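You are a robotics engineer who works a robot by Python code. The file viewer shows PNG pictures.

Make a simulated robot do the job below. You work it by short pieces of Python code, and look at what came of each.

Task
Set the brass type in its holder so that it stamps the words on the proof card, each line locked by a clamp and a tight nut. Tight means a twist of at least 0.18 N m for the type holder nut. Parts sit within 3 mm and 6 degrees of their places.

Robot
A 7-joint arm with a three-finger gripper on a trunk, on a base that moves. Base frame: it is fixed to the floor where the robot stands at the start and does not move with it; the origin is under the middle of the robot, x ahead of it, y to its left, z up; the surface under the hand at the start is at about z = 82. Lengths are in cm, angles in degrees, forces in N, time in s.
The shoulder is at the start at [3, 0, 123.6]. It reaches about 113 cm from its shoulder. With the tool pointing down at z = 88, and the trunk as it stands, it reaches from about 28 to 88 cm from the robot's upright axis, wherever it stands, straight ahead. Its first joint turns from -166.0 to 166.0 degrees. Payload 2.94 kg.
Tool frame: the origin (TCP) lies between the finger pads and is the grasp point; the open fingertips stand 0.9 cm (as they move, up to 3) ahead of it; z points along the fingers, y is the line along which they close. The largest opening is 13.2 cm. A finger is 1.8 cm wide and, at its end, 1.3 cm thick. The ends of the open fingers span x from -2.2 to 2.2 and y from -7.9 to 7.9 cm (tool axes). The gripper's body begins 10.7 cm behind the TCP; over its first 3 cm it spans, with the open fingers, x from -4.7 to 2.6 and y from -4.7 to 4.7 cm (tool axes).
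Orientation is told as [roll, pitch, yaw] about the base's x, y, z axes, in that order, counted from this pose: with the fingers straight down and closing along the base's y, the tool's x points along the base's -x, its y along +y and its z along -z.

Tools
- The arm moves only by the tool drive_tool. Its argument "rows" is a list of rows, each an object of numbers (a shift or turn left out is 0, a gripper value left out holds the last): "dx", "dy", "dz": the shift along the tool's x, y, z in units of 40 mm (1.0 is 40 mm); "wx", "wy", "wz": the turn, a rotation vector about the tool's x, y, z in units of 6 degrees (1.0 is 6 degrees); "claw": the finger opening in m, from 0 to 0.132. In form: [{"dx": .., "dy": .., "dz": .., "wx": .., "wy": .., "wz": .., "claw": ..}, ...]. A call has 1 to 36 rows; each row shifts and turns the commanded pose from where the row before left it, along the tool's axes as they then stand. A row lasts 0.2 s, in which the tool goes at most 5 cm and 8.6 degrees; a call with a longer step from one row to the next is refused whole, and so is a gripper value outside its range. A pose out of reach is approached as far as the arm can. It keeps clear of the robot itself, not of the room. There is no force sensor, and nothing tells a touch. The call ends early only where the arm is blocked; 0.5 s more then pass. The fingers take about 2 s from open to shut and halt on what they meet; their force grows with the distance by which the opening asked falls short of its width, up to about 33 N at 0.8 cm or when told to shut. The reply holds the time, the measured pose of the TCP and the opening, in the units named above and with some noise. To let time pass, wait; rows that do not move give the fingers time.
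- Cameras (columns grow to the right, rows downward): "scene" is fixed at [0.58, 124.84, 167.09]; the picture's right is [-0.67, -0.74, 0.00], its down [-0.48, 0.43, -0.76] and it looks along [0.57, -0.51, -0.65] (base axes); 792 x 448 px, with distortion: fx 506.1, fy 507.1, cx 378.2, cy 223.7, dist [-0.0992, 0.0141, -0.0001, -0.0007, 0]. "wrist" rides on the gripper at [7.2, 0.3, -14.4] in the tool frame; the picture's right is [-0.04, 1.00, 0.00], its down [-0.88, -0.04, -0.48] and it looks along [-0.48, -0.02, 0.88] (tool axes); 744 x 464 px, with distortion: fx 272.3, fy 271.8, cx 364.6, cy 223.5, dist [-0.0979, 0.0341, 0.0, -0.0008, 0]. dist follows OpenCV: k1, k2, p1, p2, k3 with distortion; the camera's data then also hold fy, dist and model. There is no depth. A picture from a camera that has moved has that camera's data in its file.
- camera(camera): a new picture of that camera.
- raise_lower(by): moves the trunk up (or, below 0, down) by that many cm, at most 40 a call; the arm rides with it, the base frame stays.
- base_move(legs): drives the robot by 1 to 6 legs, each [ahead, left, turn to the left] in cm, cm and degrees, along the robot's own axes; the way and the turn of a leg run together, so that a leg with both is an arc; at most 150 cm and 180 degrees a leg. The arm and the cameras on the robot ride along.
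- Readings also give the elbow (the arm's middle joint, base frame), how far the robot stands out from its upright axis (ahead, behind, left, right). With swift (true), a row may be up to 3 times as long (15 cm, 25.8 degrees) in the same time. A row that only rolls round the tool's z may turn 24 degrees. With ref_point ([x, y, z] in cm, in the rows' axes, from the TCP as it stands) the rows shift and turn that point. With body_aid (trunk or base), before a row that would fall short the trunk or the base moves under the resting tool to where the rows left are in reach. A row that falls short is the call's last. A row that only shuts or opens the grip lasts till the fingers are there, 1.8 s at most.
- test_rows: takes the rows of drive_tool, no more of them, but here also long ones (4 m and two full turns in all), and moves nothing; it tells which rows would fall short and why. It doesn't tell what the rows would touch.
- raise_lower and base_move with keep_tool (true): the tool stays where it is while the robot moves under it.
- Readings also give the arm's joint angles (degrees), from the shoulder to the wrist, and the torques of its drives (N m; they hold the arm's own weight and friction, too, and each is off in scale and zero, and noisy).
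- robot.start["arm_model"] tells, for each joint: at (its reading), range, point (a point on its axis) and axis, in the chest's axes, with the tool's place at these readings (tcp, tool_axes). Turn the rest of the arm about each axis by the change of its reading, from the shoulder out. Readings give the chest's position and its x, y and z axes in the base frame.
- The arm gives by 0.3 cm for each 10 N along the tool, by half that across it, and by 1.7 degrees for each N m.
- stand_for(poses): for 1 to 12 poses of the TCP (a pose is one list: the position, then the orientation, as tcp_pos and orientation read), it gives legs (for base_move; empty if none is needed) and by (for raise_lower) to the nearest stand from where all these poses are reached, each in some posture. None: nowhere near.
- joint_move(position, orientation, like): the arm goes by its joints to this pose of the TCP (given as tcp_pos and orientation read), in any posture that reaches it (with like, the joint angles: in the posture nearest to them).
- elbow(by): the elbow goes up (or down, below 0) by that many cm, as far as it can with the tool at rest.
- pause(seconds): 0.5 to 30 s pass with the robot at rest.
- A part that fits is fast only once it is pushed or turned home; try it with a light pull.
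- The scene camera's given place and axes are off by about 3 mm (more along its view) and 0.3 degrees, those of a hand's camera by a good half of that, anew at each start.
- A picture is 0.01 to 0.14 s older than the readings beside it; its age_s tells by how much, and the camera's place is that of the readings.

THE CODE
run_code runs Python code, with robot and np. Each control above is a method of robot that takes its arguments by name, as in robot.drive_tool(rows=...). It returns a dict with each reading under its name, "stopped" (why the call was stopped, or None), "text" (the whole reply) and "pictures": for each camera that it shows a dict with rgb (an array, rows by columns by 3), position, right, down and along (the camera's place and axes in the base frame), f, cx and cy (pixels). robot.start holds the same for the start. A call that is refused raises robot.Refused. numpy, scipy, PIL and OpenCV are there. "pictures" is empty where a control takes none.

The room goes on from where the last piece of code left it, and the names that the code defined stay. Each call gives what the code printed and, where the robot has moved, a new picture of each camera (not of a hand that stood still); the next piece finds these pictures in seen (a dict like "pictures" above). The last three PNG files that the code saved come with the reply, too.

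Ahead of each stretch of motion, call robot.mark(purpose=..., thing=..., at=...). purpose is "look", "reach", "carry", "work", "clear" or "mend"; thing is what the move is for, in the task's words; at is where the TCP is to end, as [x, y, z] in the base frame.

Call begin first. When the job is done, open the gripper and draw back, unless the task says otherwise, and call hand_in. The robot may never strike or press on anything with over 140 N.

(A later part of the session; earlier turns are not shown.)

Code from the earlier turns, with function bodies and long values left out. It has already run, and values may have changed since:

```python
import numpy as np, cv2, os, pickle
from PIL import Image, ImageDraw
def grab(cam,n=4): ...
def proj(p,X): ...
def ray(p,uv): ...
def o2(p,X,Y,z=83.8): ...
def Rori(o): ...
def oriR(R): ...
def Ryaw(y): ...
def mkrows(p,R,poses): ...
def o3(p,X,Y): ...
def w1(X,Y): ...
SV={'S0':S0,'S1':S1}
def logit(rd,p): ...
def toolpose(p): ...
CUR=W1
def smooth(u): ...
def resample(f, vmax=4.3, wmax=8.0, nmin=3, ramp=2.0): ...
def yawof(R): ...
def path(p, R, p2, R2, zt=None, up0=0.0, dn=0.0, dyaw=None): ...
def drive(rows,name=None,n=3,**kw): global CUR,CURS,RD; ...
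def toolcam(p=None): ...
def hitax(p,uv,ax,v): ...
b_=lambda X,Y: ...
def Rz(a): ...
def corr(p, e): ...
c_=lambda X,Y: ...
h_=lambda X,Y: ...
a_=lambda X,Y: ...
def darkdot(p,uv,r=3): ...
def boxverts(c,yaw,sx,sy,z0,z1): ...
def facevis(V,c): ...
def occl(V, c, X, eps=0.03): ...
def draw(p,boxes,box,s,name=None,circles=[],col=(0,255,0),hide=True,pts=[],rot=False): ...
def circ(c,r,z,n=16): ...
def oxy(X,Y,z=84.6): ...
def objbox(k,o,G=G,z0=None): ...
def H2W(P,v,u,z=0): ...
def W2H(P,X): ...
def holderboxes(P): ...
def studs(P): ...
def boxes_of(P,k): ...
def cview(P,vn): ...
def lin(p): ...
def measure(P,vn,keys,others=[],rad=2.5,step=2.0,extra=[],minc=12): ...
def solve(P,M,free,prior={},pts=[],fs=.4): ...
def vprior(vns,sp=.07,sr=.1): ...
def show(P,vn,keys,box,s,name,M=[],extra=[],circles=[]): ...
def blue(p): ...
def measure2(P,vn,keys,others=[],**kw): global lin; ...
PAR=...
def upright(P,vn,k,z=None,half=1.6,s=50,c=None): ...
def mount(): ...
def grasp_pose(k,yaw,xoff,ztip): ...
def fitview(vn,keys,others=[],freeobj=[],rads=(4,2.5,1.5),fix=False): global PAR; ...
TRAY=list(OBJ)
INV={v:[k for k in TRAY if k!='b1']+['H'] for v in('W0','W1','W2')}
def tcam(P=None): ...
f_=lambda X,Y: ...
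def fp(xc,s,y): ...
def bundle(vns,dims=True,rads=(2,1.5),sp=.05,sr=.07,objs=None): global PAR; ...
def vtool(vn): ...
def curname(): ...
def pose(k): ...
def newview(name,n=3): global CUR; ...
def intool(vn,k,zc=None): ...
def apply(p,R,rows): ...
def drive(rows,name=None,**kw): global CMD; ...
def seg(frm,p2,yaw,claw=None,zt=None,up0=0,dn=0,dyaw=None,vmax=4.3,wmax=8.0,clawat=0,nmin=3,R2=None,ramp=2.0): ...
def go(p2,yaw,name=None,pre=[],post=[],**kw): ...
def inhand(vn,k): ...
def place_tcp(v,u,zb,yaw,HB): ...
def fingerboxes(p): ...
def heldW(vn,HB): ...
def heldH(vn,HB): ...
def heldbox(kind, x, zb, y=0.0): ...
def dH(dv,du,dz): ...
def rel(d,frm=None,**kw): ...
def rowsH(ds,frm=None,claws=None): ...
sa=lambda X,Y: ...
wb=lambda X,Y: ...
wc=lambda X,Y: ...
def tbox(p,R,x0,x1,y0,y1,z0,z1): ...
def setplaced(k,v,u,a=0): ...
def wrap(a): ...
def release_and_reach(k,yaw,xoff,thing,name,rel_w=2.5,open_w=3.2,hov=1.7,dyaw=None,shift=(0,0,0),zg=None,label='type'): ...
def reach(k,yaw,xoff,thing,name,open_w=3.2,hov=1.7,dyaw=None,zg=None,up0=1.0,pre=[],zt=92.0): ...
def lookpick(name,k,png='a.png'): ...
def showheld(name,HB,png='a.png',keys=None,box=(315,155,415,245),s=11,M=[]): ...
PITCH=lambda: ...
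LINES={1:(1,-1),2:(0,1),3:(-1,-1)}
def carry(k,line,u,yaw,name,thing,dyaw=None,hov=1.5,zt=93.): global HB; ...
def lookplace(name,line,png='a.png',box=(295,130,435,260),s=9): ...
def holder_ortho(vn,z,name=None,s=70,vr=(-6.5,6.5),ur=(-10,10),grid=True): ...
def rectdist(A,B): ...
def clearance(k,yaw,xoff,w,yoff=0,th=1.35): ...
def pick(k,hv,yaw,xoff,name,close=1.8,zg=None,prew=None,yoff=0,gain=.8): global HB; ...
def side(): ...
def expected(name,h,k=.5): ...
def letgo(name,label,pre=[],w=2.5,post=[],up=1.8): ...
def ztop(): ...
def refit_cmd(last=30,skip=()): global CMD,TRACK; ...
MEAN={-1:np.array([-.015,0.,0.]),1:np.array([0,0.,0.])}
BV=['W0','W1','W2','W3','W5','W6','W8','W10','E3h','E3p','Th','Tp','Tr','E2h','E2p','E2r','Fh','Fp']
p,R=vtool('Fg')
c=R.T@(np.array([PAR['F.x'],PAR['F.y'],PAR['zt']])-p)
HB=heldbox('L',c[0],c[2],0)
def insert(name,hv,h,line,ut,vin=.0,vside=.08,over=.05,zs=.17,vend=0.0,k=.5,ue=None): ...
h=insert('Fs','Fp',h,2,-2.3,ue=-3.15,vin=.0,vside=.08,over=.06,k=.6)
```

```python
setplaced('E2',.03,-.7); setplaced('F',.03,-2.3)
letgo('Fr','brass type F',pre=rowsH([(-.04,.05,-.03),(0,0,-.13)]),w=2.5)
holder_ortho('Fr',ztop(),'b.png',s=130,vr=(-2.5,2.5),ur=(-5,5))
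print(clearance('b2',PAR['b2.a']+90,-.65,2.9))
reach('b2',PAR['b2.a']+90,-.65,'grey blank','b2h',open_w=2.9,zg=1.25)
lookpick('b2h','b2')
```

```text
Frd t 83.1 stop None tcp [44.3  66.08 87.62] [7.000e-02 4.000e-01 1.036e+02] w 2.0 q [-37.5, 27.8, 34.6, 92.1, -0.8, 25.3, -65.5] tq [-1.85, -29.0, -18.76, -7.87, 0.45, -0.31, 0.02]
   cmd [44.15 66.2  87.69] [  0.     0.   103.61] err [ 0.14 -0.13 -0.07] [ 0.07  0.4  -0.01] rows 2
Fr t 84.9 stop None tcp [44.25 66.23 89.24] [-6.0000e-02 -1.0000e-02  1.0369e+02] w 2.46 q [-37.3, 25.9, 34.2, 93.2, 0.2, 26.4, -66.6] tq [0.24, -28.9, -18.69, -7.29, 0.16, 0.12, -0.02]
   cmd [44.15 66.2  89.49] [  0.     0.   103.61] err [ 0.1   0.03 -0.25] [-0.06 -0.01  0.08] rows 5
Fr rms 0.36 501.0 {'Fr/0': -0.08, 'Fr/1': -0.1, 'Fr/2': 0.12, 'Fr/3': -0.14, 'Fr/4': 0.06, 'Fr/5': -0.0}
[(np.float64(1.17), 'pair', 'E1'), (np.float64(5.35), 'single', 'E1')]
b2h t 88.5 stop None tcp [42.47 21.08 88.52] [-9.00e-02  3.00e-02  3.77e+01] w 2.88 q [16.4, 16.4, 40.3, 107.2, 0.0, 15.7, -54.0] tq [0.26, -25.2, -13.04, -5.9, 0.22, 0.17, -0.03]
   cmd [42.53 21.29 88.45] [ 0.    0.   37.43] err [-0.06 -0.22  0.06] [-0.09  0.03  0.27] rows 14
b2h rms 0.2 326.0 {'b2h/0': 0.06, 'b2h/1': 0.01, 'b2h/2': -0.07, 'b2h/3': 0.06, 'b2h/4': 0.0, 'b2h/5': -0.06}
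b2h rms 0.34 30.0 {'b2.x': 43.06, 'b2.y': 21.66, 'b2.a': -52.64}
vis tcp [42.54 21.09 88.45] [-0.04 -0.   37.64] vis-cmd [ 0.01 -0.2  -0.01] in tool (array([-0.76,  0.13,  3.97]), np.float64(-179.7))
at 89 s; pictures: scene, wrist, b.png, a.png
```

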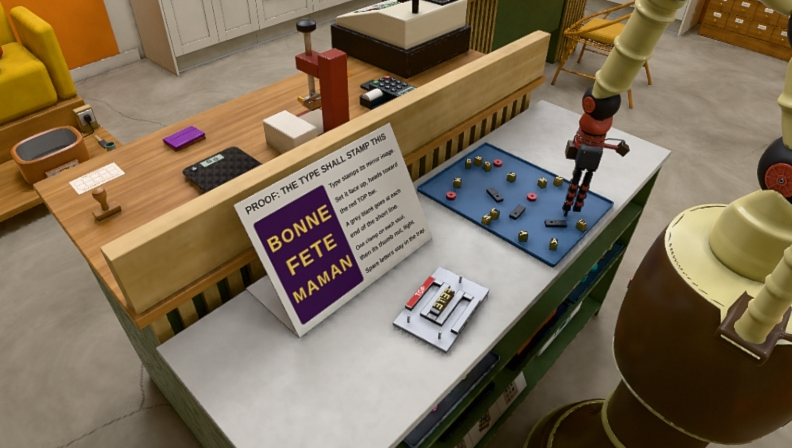

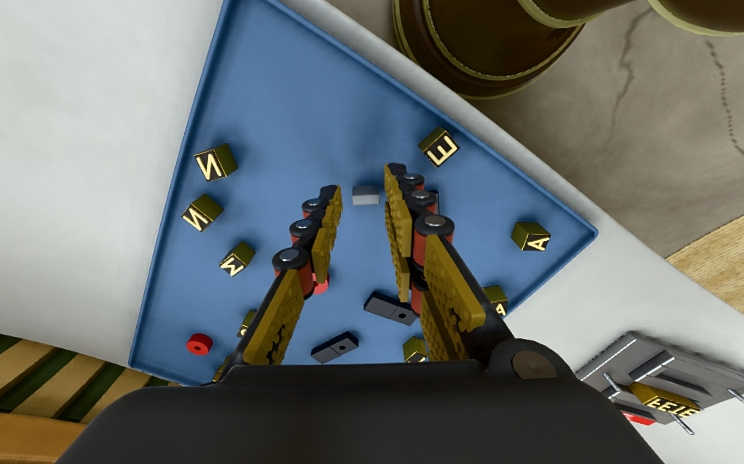

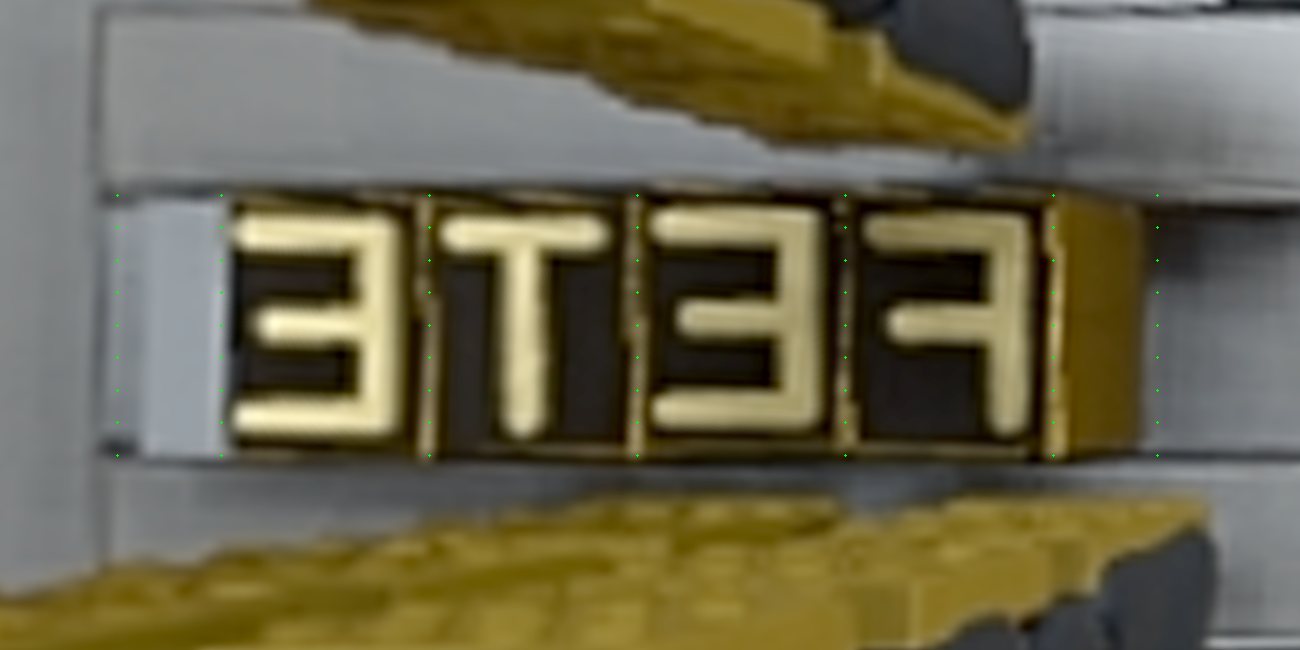

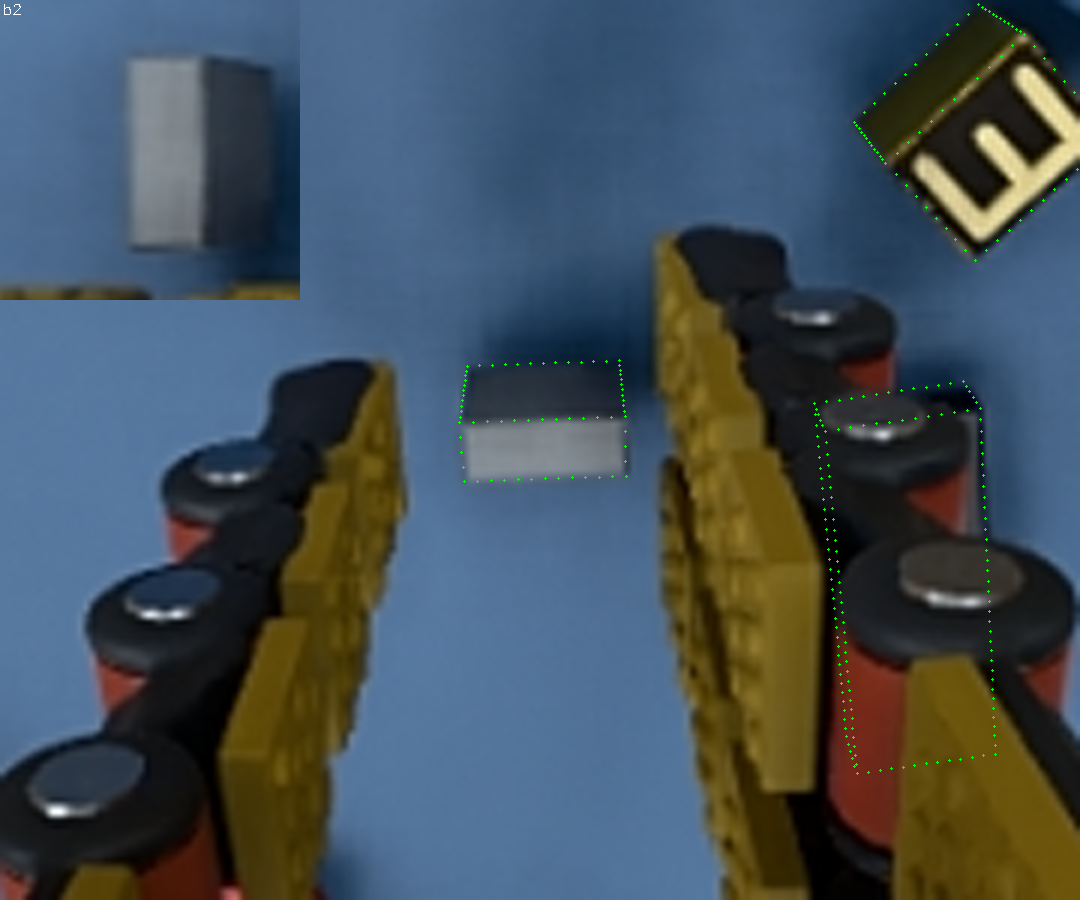

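```python
setplaced('E2',.05,-.7); setplaced('F',.0,-2.31)
c=pick('b2','b2h',PAR['b2.a']+90,-.65,'b2g',gain=.6,zg=1.28)
os.replace('a.png','b.png')
assert 1.9<RD['gripper_width']<2.1 and abs(c[0]+.65)<.2
BIAS={1:np.array([0,-.06,-.1])}
h=carry('b2',2,-3.95,PAR['H.a']+90,'b2p','grey blank',hov=1.55)
```

```text
delta [ 0.01  0.09 -1.67]
b2g t 90.9 stop None tcp [42.59 21.14 86.86] [-2.000e-02  9.000e-02  3.712e+01] w 2.0 q [16.2, 18.9, 40.5, 106.4, -0.3, 14.0, -53.2] tq [0.21, -23.7, -15.56, -4.22, 0.16, 0.08, 0.0]
   cmd [42.54 21.39 86.79] [ 0.    0.   37.36] err [ 0.06 -0.25  0.07] [-0.02  0.09 -0.24] rows 5
b2g rms 0.24 358.0 {'b2g/0': 0.03, 'b2g/1': 0.03, 'b2g/2': -0.14, 'b2g/3': 0.05, 'b2g/4': 0.07, 'b2g/5': 0.02}
vis tcp [42.6  21.18 86.72] [ 0.07  0.12 37.14] vis-cmd [ 0.06 -0.2  -0.07] in tool (if not shifted) (array([-0.66,  0.1 ,  2.24]), np.float64(179.8))
in hand [-0.66  0.1   4.17]
b2p t 94.2 stop None tcp [44.57 64.17 89.18] [4.0000e-02 3.3000e-01 1.0347e+02] w 2.0 q [-35.6, 25.3, 34.7, 94.3, -0.6, 25.5, -67.5] tq [0.17, -28.45, -17.93, -6.54, 0.24, 0.01, -0.04]
   cmd [44.68 64.1  89.12] [  0.     0.   103.59] err [-0.11  0.07  0.06] [ 0.04  0.33 -0.11] rows 14
b2p rms 0.39 412.0 {'b2p/0': -0.04, 'b2p/1': -0.04, 'b2p/2': 0.0, 'b2p/3': -0.11, 'b2p/4': 0.01, 'b2p/5': 0.02}
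held v,u,z,yaw [-0.13 -3.88  1.7  -0.09] vis-cmd [-0.15  0.01  0.05] inH [-0.14  0.04  0.05] [8.000e-02 4.300e-01 1.035e+02]
at 94 s; pictures: scene, wrist, b.png, a.png
```

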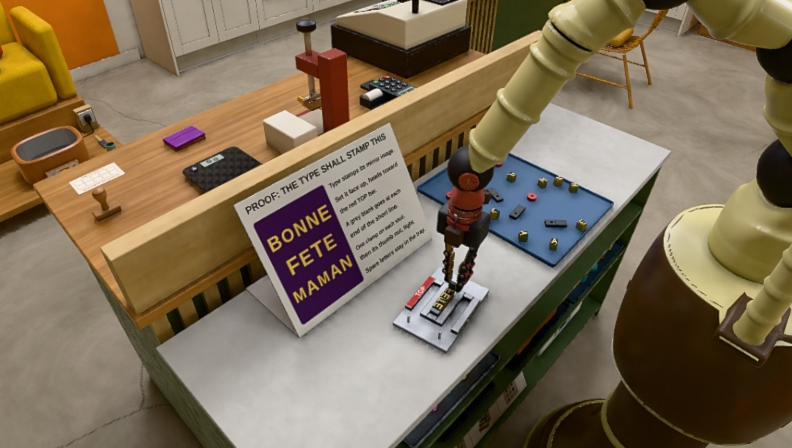

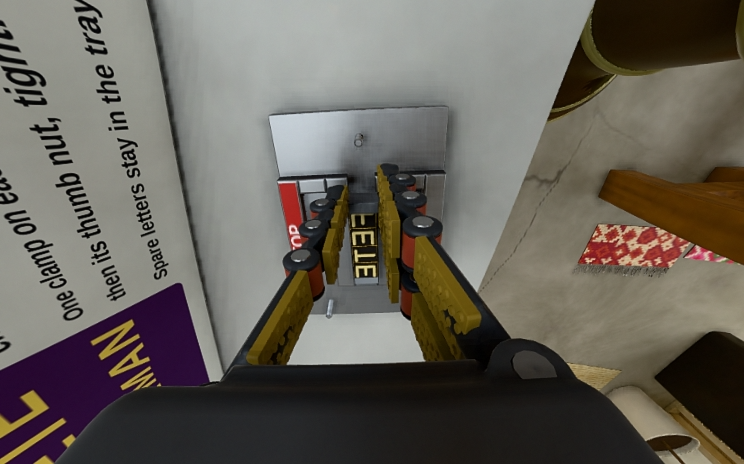

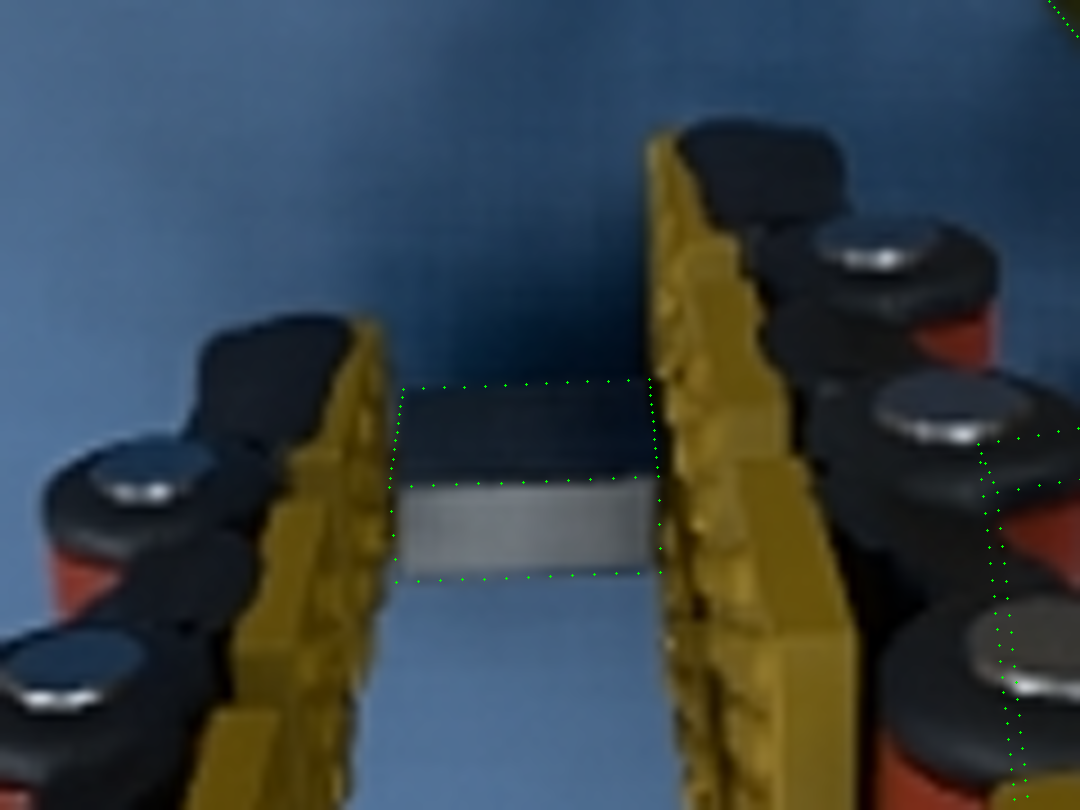

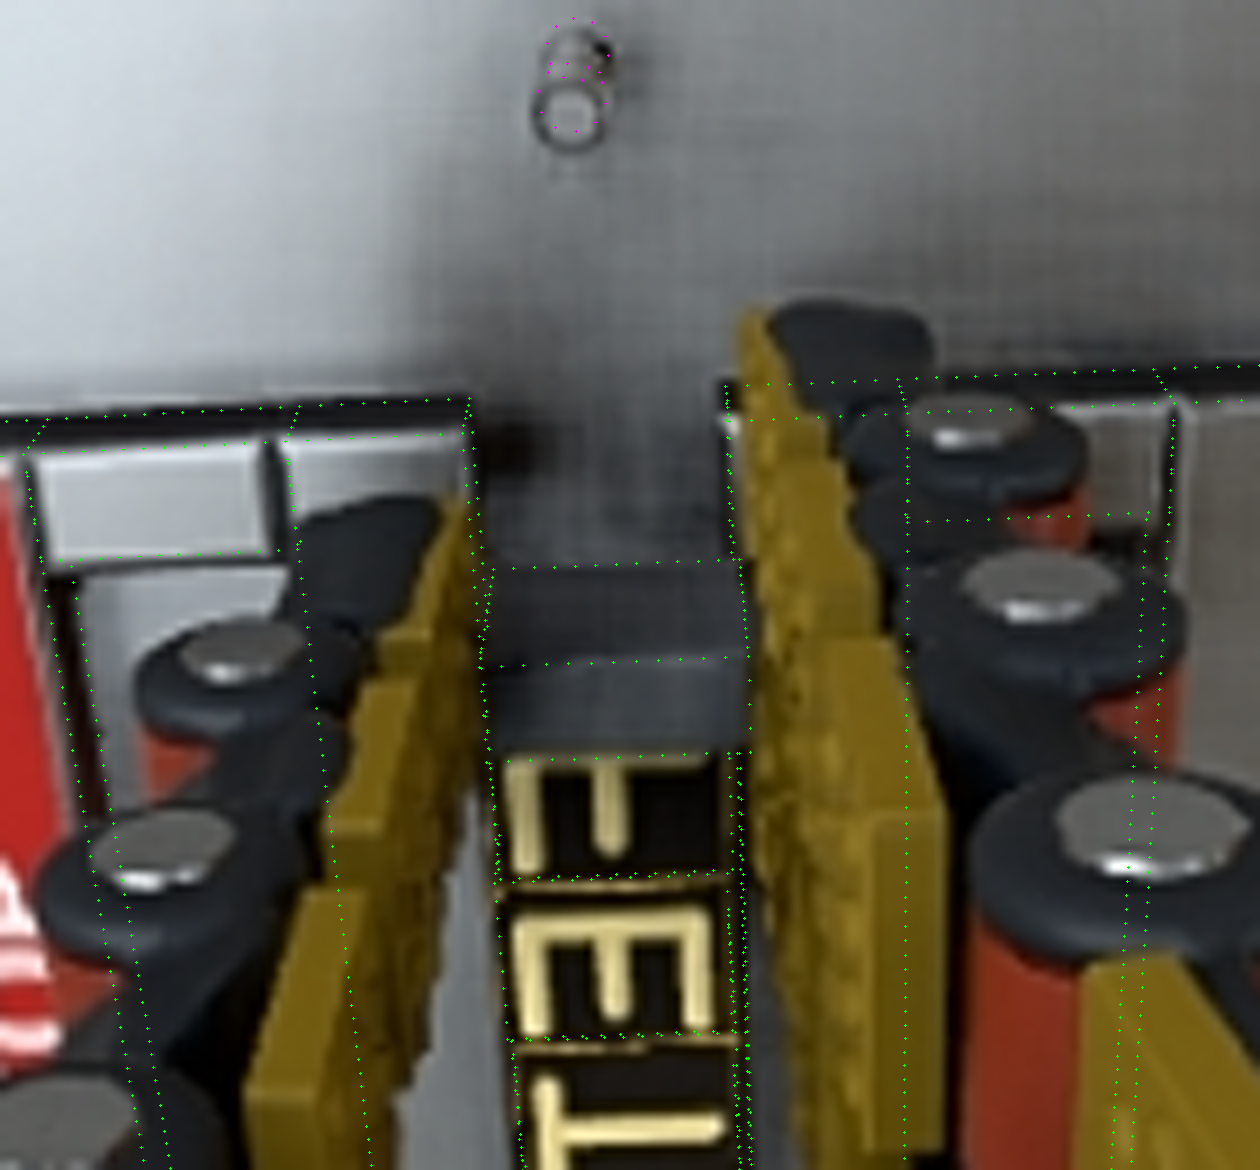

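```python
MEAN[1]=np.array([-.03,-.04,-.06])
def insert(name,hv,h,line,ut,vin=.0,vside=.08,over=.05,zs=.17,vend=0.0,k=.55,ue=None):
    sg=LINES[line][1]; sd=side(); c=expected(hv,h,k); print('expected now',c.round(2))
    u0=c[1]
    if ue is None: ue=ut-sg*.35
    if sg*(u0-ue)>0: ue=u0
    zb=min(.85,max(.72,2.1-(HB[0,2]-2.87)+.05))   # height at which the fingertips pass the neighbour's top
    pts=[(sd*vin,u0+(ue-u0)*.3,min(c[2],1.35)),(sd*vin,u0+(ue-u0)*.6,1.1),(sd*vin,ue,zb+.06),(sd*vside,ue,zb-.02),(sd*vside,ue,.48),(sd*vside,ue+sg*.05,zs)]
    n=max(2,int(np.ceil(abs(ut-ue)/.3)))
    for i in range(1,n+1): pts.append((sd*(vside+(vend-vside)*(i/n)**2),ue+sg*.05+(ut+sg*over-ue-sg*.05)*(1-(1-i/n)**1.4),zs))
    P_=np.vstack([c,pts]); drive(rowsH(np.diff(P_,axis=0)),name)
    return lookplace(name,line)
h=insert('b2s','b2p',h,2,-3.5,vin=.01,over=.04,zs=.2)
```

```text
expected now [-0.08 -3.92  1.65]
b2s t 96.0 stop None tcp [44.67 64.5  87.62] [-3.0000e-02  2.4000e-01  1.0346e+02] w 2.0 q [-35.8, 27.1, 35.1, 93.0, -0.6, 24.5, -67.2] tq [-1.23, -28.59, -18.9, -7.41, 0.36, -0.15, 0.02]
   cmd [44.64 64.56 87.67] [  0.     0.   103.59] err [ 0.03 -0.07 -0.05] [-0.03  0.24 -0.13] rows 8
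b2s rms 0.39 469.0 {'b2s/0': -0.07, 'b2s/1': -0.01, 'b2s/2': -0.05, 'b2s/3': -0.15, 'b2s/4': 0.02, 'b2s/5': 0.03}
held v,u,z,yaw [ 0.02 -3.56  0.08 -0.1 ] vis-cmd [-0.05 -0.12 -0.11] inH [-0.08 -0.1  -0.11] [2.0000e-02 3.8000e-01 1.0349e+02]
at 96 s; pictures: scene, wrist, a.png
```

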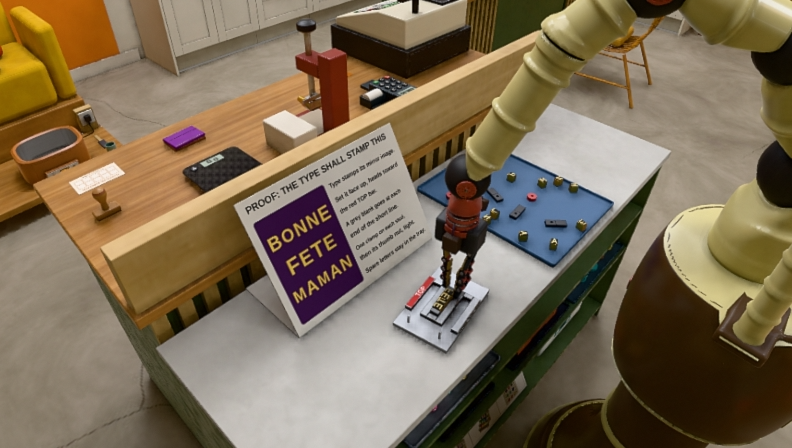

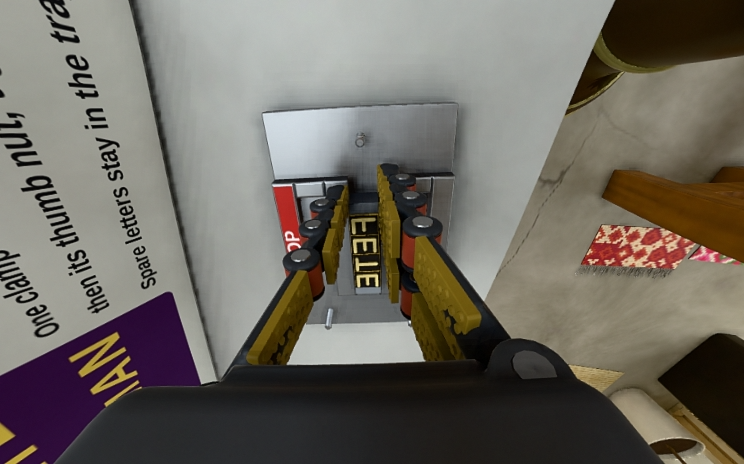

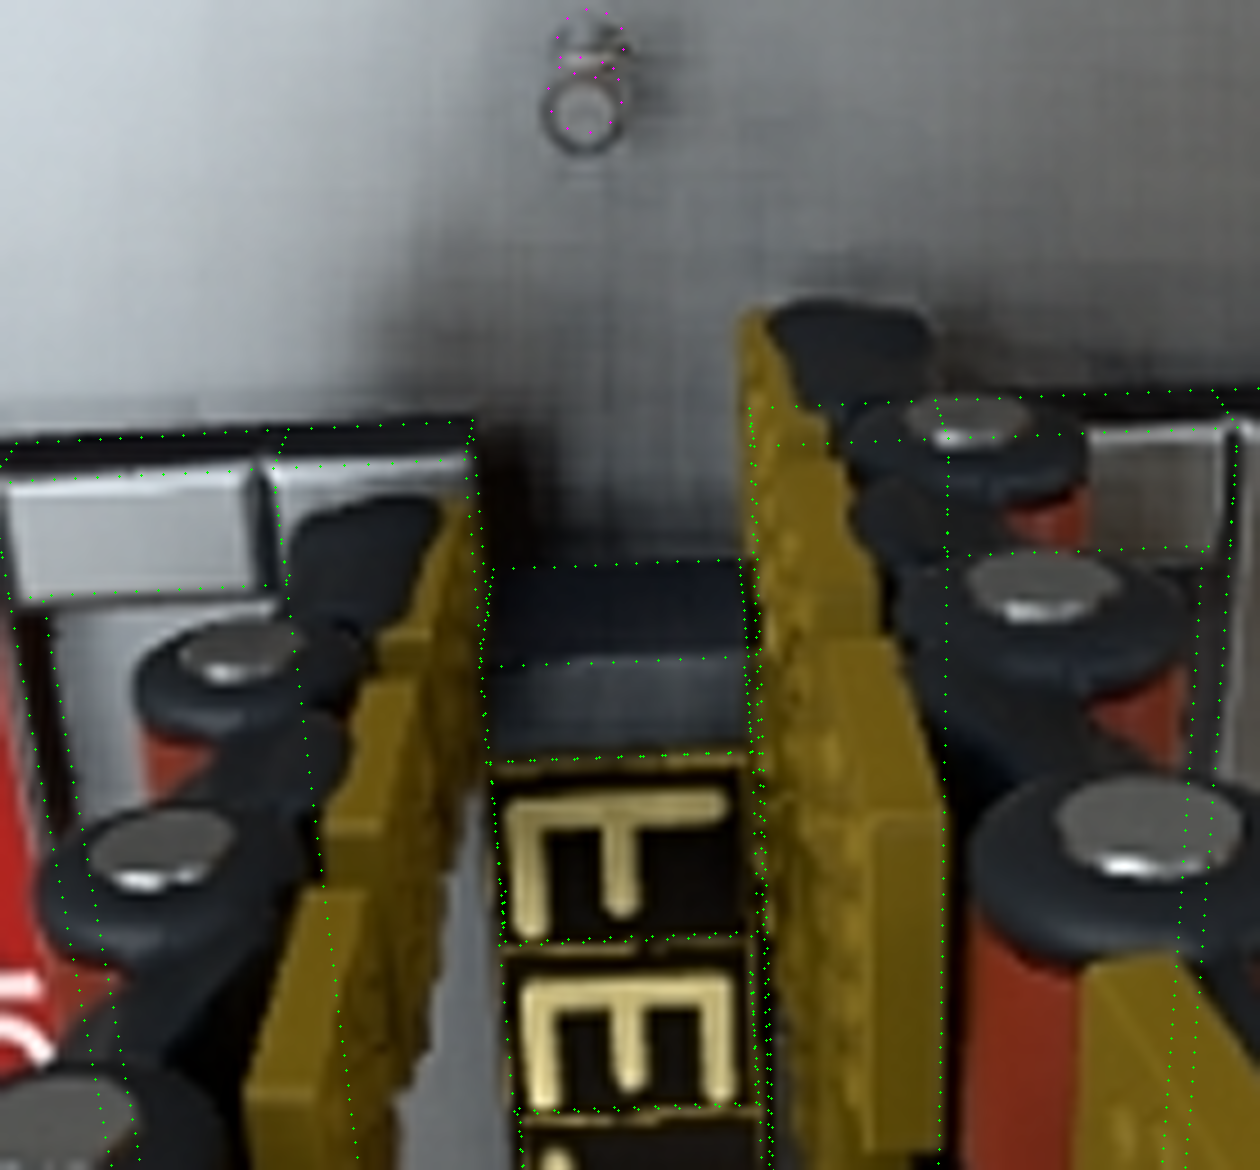

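```python
Sx=grab('scene',4); SV['b2s']=Sx; p,R=toolpose(CUR)
b=draw(Sx,[tbox(p,R,-4.7,2.6,-4.7,4.7,-13.7,-10.7),tbox(p,R,-2.6,2.6,-4.7,4.7,-17.5,-13.7)],(410,150,520,310),7,hide=False)
c=cv2.resize(Sx['rgb'][150:310,410:520],None,fx=7,fy=7,interpolation=cv2.INTER_CUBIC)
Image.fromarray(np.hstack([c,b])).save('a.png')
def lineov(vn,L):
    q=cview(PAR,vn); im=cv2.resize((255*(q['rgb']/255.)**.7).astype(np.uint8),None,fx=1.5,fy=1.5)
    for (x15,z),col in L:
        ys=np.arange(-10,60,1.); X=np.c_[x15-(ys-15)*np.tan(np.radians(3.2)),ys,np.full_like(ys,z)]
        for u in proj(q,X)*1.5:
            if abs(u).max()<3000: cv2.circle(im,(int(u[0]),int(u[1])),1,col,-1)
    return im[:,500:]
# triangulate the straight edges as planes through the camera
def plane(vn,uvs):
    q=cview(PAR,vn); d=ray(q,uvs); n=np.cross(d[0],d[1]); n/=np.linalg.norm(n); return n,n@q['position']
L=[((81,91.8),(0,255,0)),((82,91.8),(255,0,255)),((81,88.8),(0,255,255)),((81.6,82.3),(255,0,0))]
Image.fromarray(np.hstack([lineov('E3h',L),lineov('Th',L)])).save('b.png')
Image.fromarray(np.hstack([lineov('E3h',L)*0+0,lineov('Th',L)])[:10,:10]).save('c.png'); os.remove('c.png')
```

```text
at 96 s; pictures: a.png, b.png
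```

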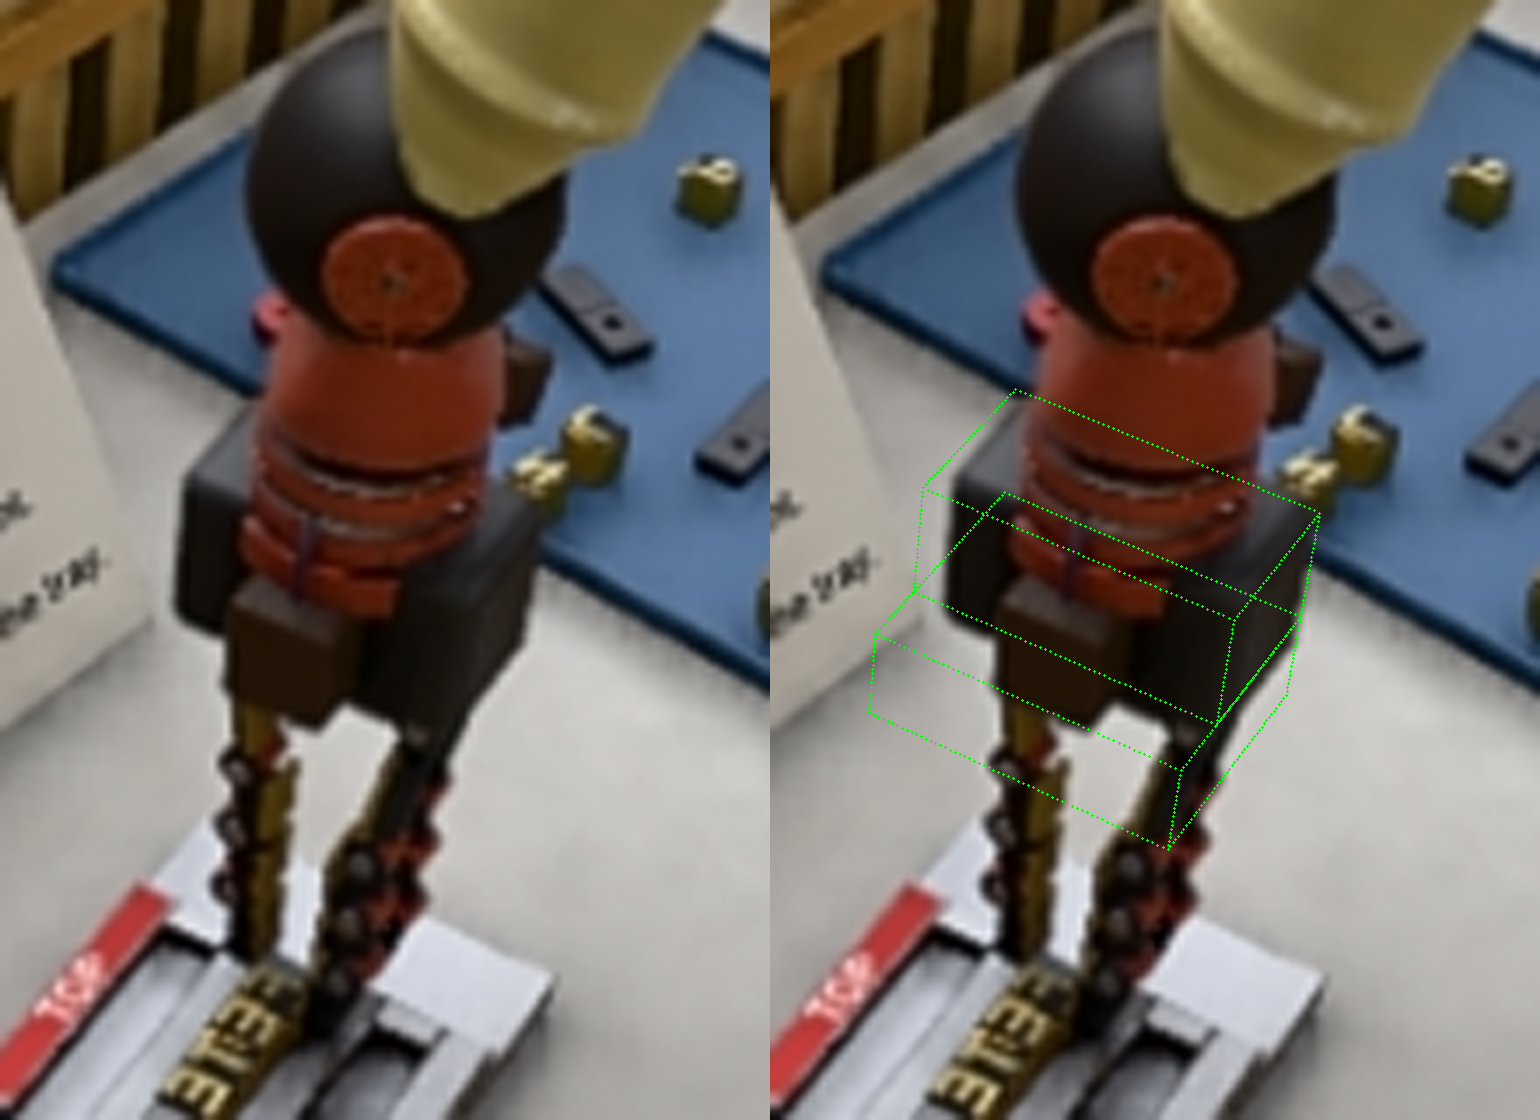

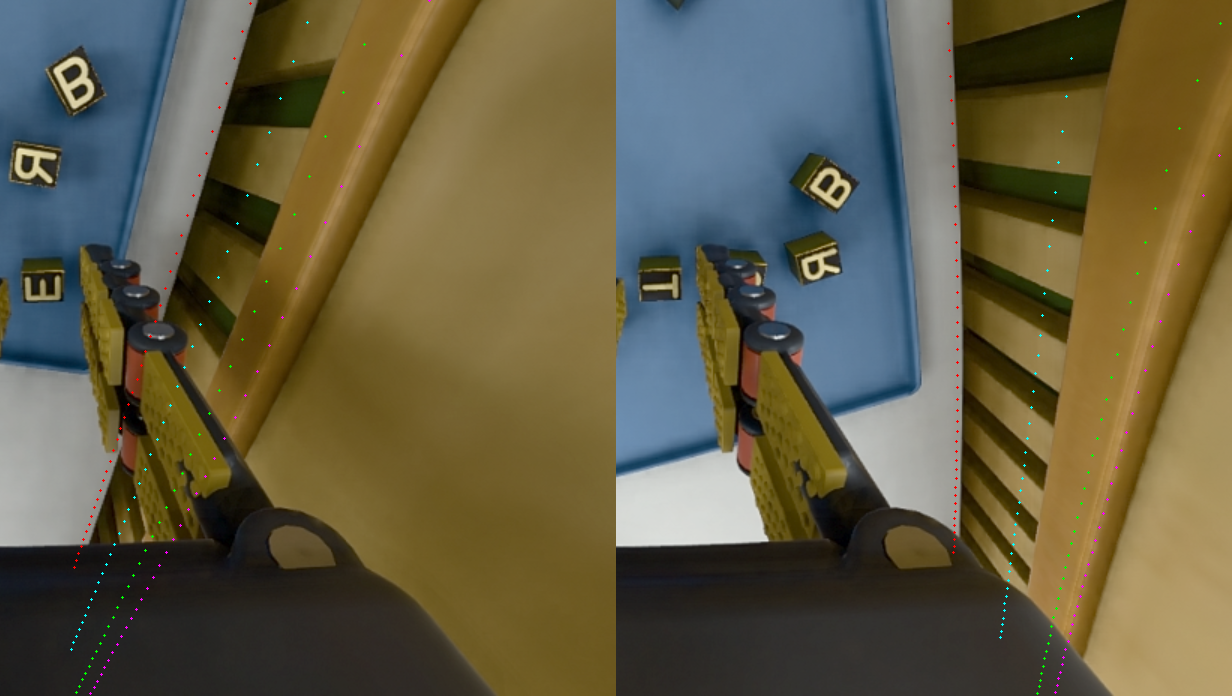

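```python
setplaced('b2',.0,-3.52)
letgo('b2r','grey blank',pre=rowsH([(0,.01,-.09)]),w=2.5)
holder_ortho('b2r',ztop(),'b.png',s=130,vr=(-2.5,2.5),ur=(-5,5))
print(pose('B'),clearance('B',PAR['B.a']+90,.0,2.9))
reach('B',PAR['B.a']+90,.1,'brass type B','Bh',open_w=2.9)
lookpick('Bh','B')
```

```text
b2rd t 96.5 stop None tcp [44.65 64.6  87.51] [4.0000e-02 3.3000e-01 1.0351e+02] w 2.0 q [-36.0, 27.3, 35.1, 92.9, -0.8, 24.6, -66.8] tq [-2.18, -28.55, -19.3, -8.07, 0.52, -0.48, 0.05]
   cmd [44.64 64.57 87.58] [  0.     0.   103.59] err [ 0.01  0.03 -0.07] [ 0.04  0.33 -0.07] rows 1
b2r t 99.0 stop None tcp [44.55 64.49 89.23] [5.0000e-02 1.0000e-02 1.0341e+02] w 2.48 q [-35.7, 25.3, 34.5, 94.0, 0.3, 25.8, -68.1] tq [0.51, -28.61, -17.91, -6.56, 0.23, -0.01, -0.06]
   cmd [44.64 64.57 89.38] [  0.     0.   103.59] err [-0.09 -0.08 -0.15] [ 0.05  0.01 -0.17] rows 5
b2r rms 0.38 498.0 {'b2r/0': 0.02, 'b2r/1': 0.04, 'b2r/2': 0.07, 'b2r/3': -0.05, 'b2r/4': -0.03, 'b2r/5': -0.0}
[74.28, 24.3, -47.02] [(np.float64(0.82), 'single', 'R'), (np.float64(2.23), 'pair', 'R')]
Bh t 103.0 stop None tcp [74.38 24.47 88.58] [-2.000e-02 -1.700e-01  4.291e+01] w 2.91 q [7.0, 51.0, 20.9, 61.0, 0.2, 46.6, -50.0] tq [-0.08, -39.23, -22.19, -10.32, 0.13, 0.01, 0.03]
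   cmd [74.35 24.37 88.55] [ 0.    0.   42.98] err [0.03 0.11 0.03] [-0.02 -0.17 -0.06] rows 15
Bh rms 0.31 433.0 {'Bh/0': -0.05, 'Bh/1': -0.07, 'Bh/2': -0.1, 'Bh/3': -0.07, 'Bh/4': 0.03, 'Bh/5': -0.07}
Bh rms 0.23 41.0 {'B.x': 74.28, 'B.y': 24.32, 'B.a': -47.54}
vis tcp [74.33 24.38 88.47] [-0.05 -0.1  42.85] vis-cmd [-0.02  0.01 -0.08] in tool (array([ 0.08, -0.01,  3.82]), np.float64(-179.6))
at 103 s; pictures: scene, wrist, b.png, a.png
```

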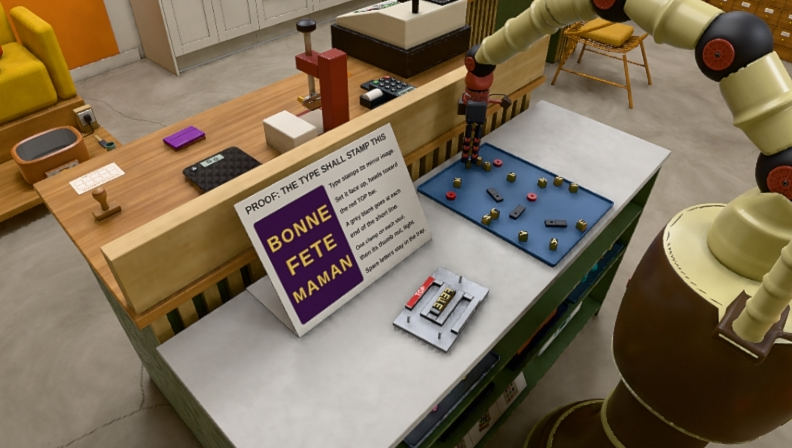

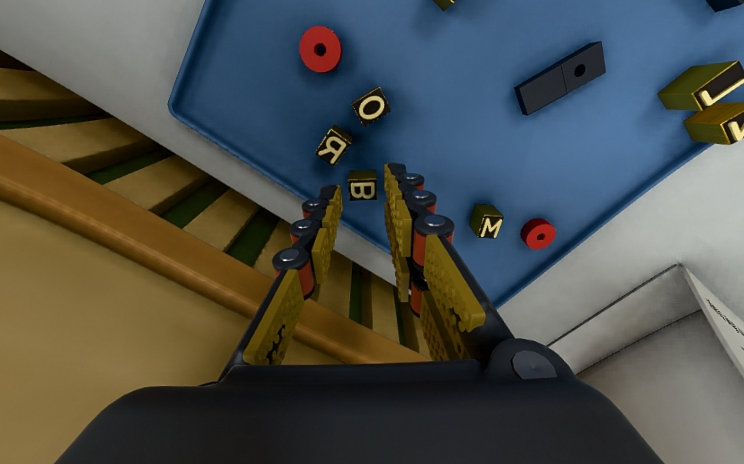

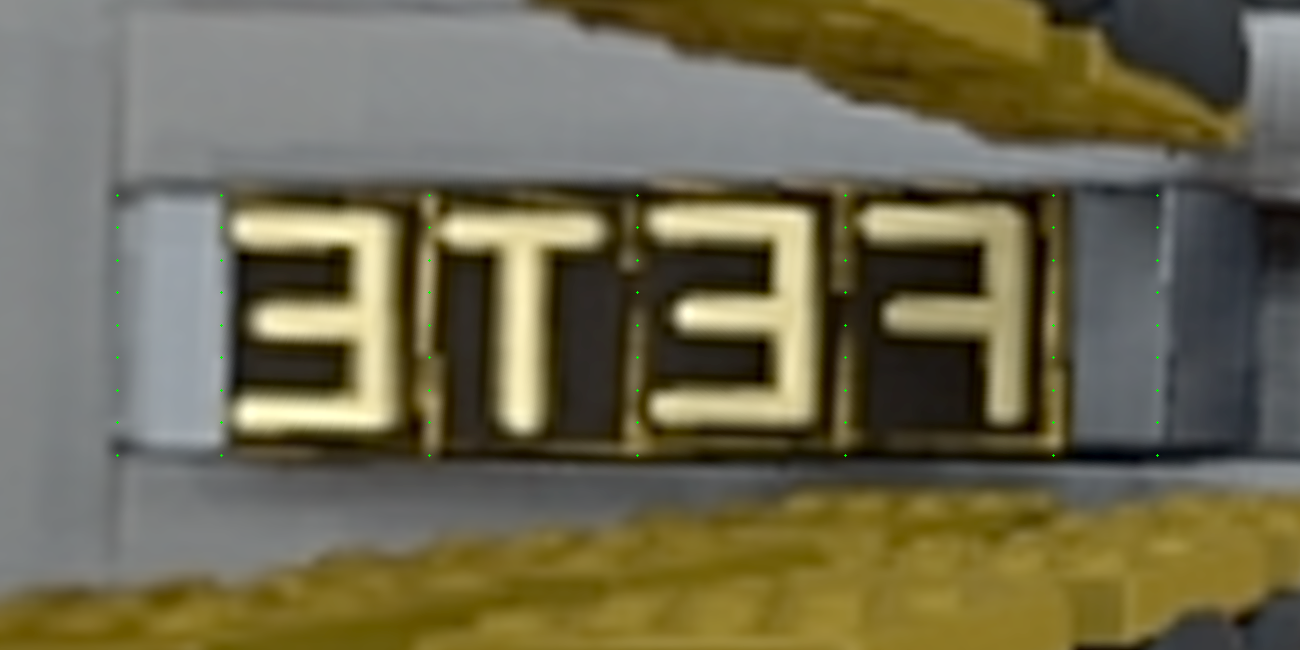

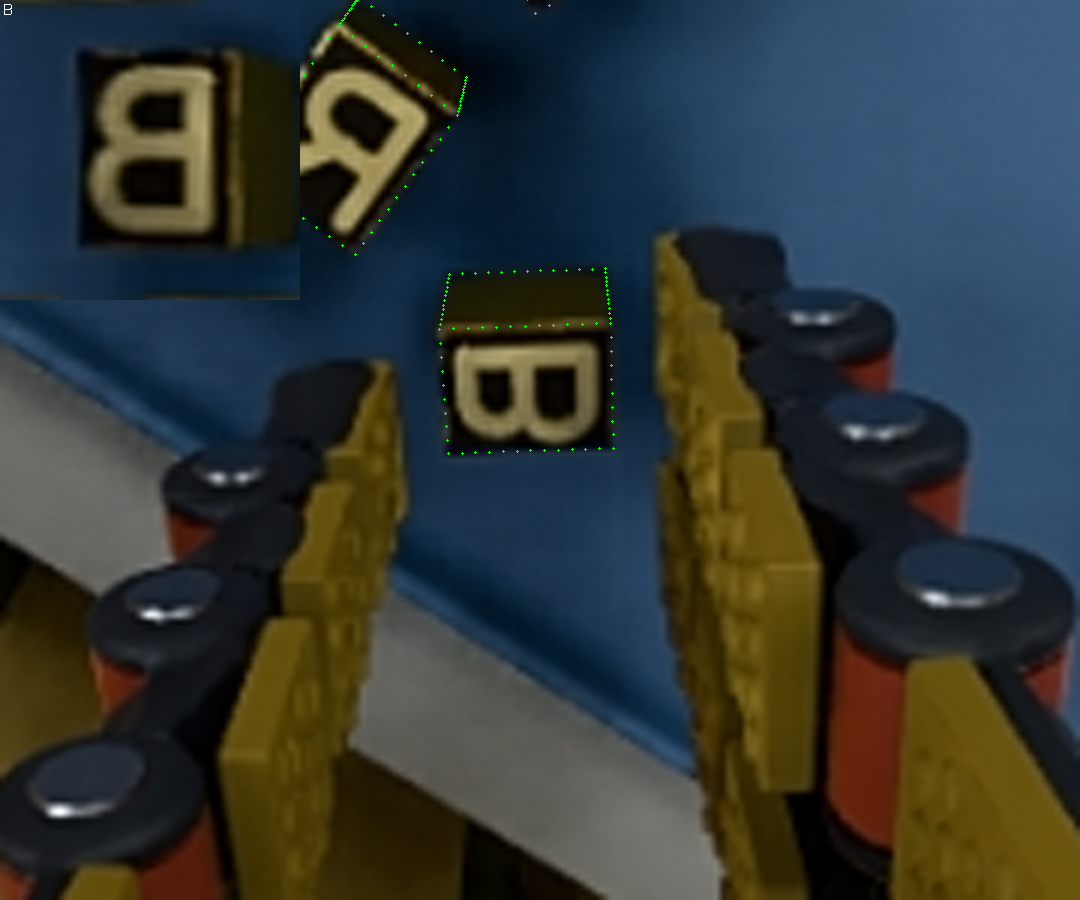

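```python
setplaced('E2',.08,-.7); setplaced('F',.08,-2.31); setplaced('b2',.07,-3.53)
ZG=1.38
c=pick('B','Bh',PAR['B.a']+90,.1,'Bg',gain=.6)
os.replace('a.png','b.png')
assert 1.9<RD['gripper_width']<2.1 and abs(c[0]-.1)<.25
BIAS={1:np.array([-.04,-.06,-.07])}
h=carry('B',1,-2.9,PAR['H.a']+90,'Bp','brass type B',hov=1.55)
```

```text
delta [ 0.02  0.01 -1.62]
Bg t 104.7 stop None tcp [74.48 24.35 86.78] [ 0.13  0.06 42.43] w 2.0 q [7.0, 52.7, 21.0, 60.0, 0.1, 46.1, -49.5] tq [0.25, -39.72, -22.42, -10.37, 0.2, 0.08, -0.03]
   cmd [74.37 24.38 86.93] [ 0.    0.   42.46] err [ 0.11 -0.03 -0.15] [ 0.13  0.06 -0.03] rows 5
Bg rms 0.31 404.0 {'Bg/0': -0.1, 'Bg/1': -0.05, 'Bg/2': -0.01, 'Bg/3': -0.03, 'Bg/4': 0.02, 'Bg/5': -0.01}
vis tcp [74.38 24.29 86.77] [ 0.12  0.1  42.42] vis-cmd [ 0.   -0.09 -0.16] in tool (if not shifted) (array([0.05, 0.07, 2.12]), np.float64(180.0))
in hand [0.04 0.07 4.22]
Bp t 108.5 stop None tcp [47.89 66.87 89.13] [6.0000e-02 1.4000e-01 1.0378e+02] w 2.0 q [-35.7, 29.0, 33.7, 87.2, 0.0, 29.8, -68.1] tq [0.65, -30.07, -19.69, -8.11, 0.25, 0.13, -0.05]
   cmd [47.88 66.67 89.14] [  0.     0.   103.59] err [ 0.02  0.2  -0.01] [0.06 0.14 0.2 ] rows 15
Bp rms 0.36 609.0 {'Bp/0': -0.04, 'Bp/1': -0.02, 'Bp/2': -0.0, 'Bp/3': -0.12, 'Bp/4': 0.03, 'Bp/5': 0.09}
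held v,u,z,yaw [ 0.03 -2.72  1.6   0.29] vis-cmd [-0.04  0.15 -0.02] inH [-0.01  0.15 -0.02] [  0.12   0.25 103.88]
at 109 s; pictures: scene, wrist, b.png, a.png
```

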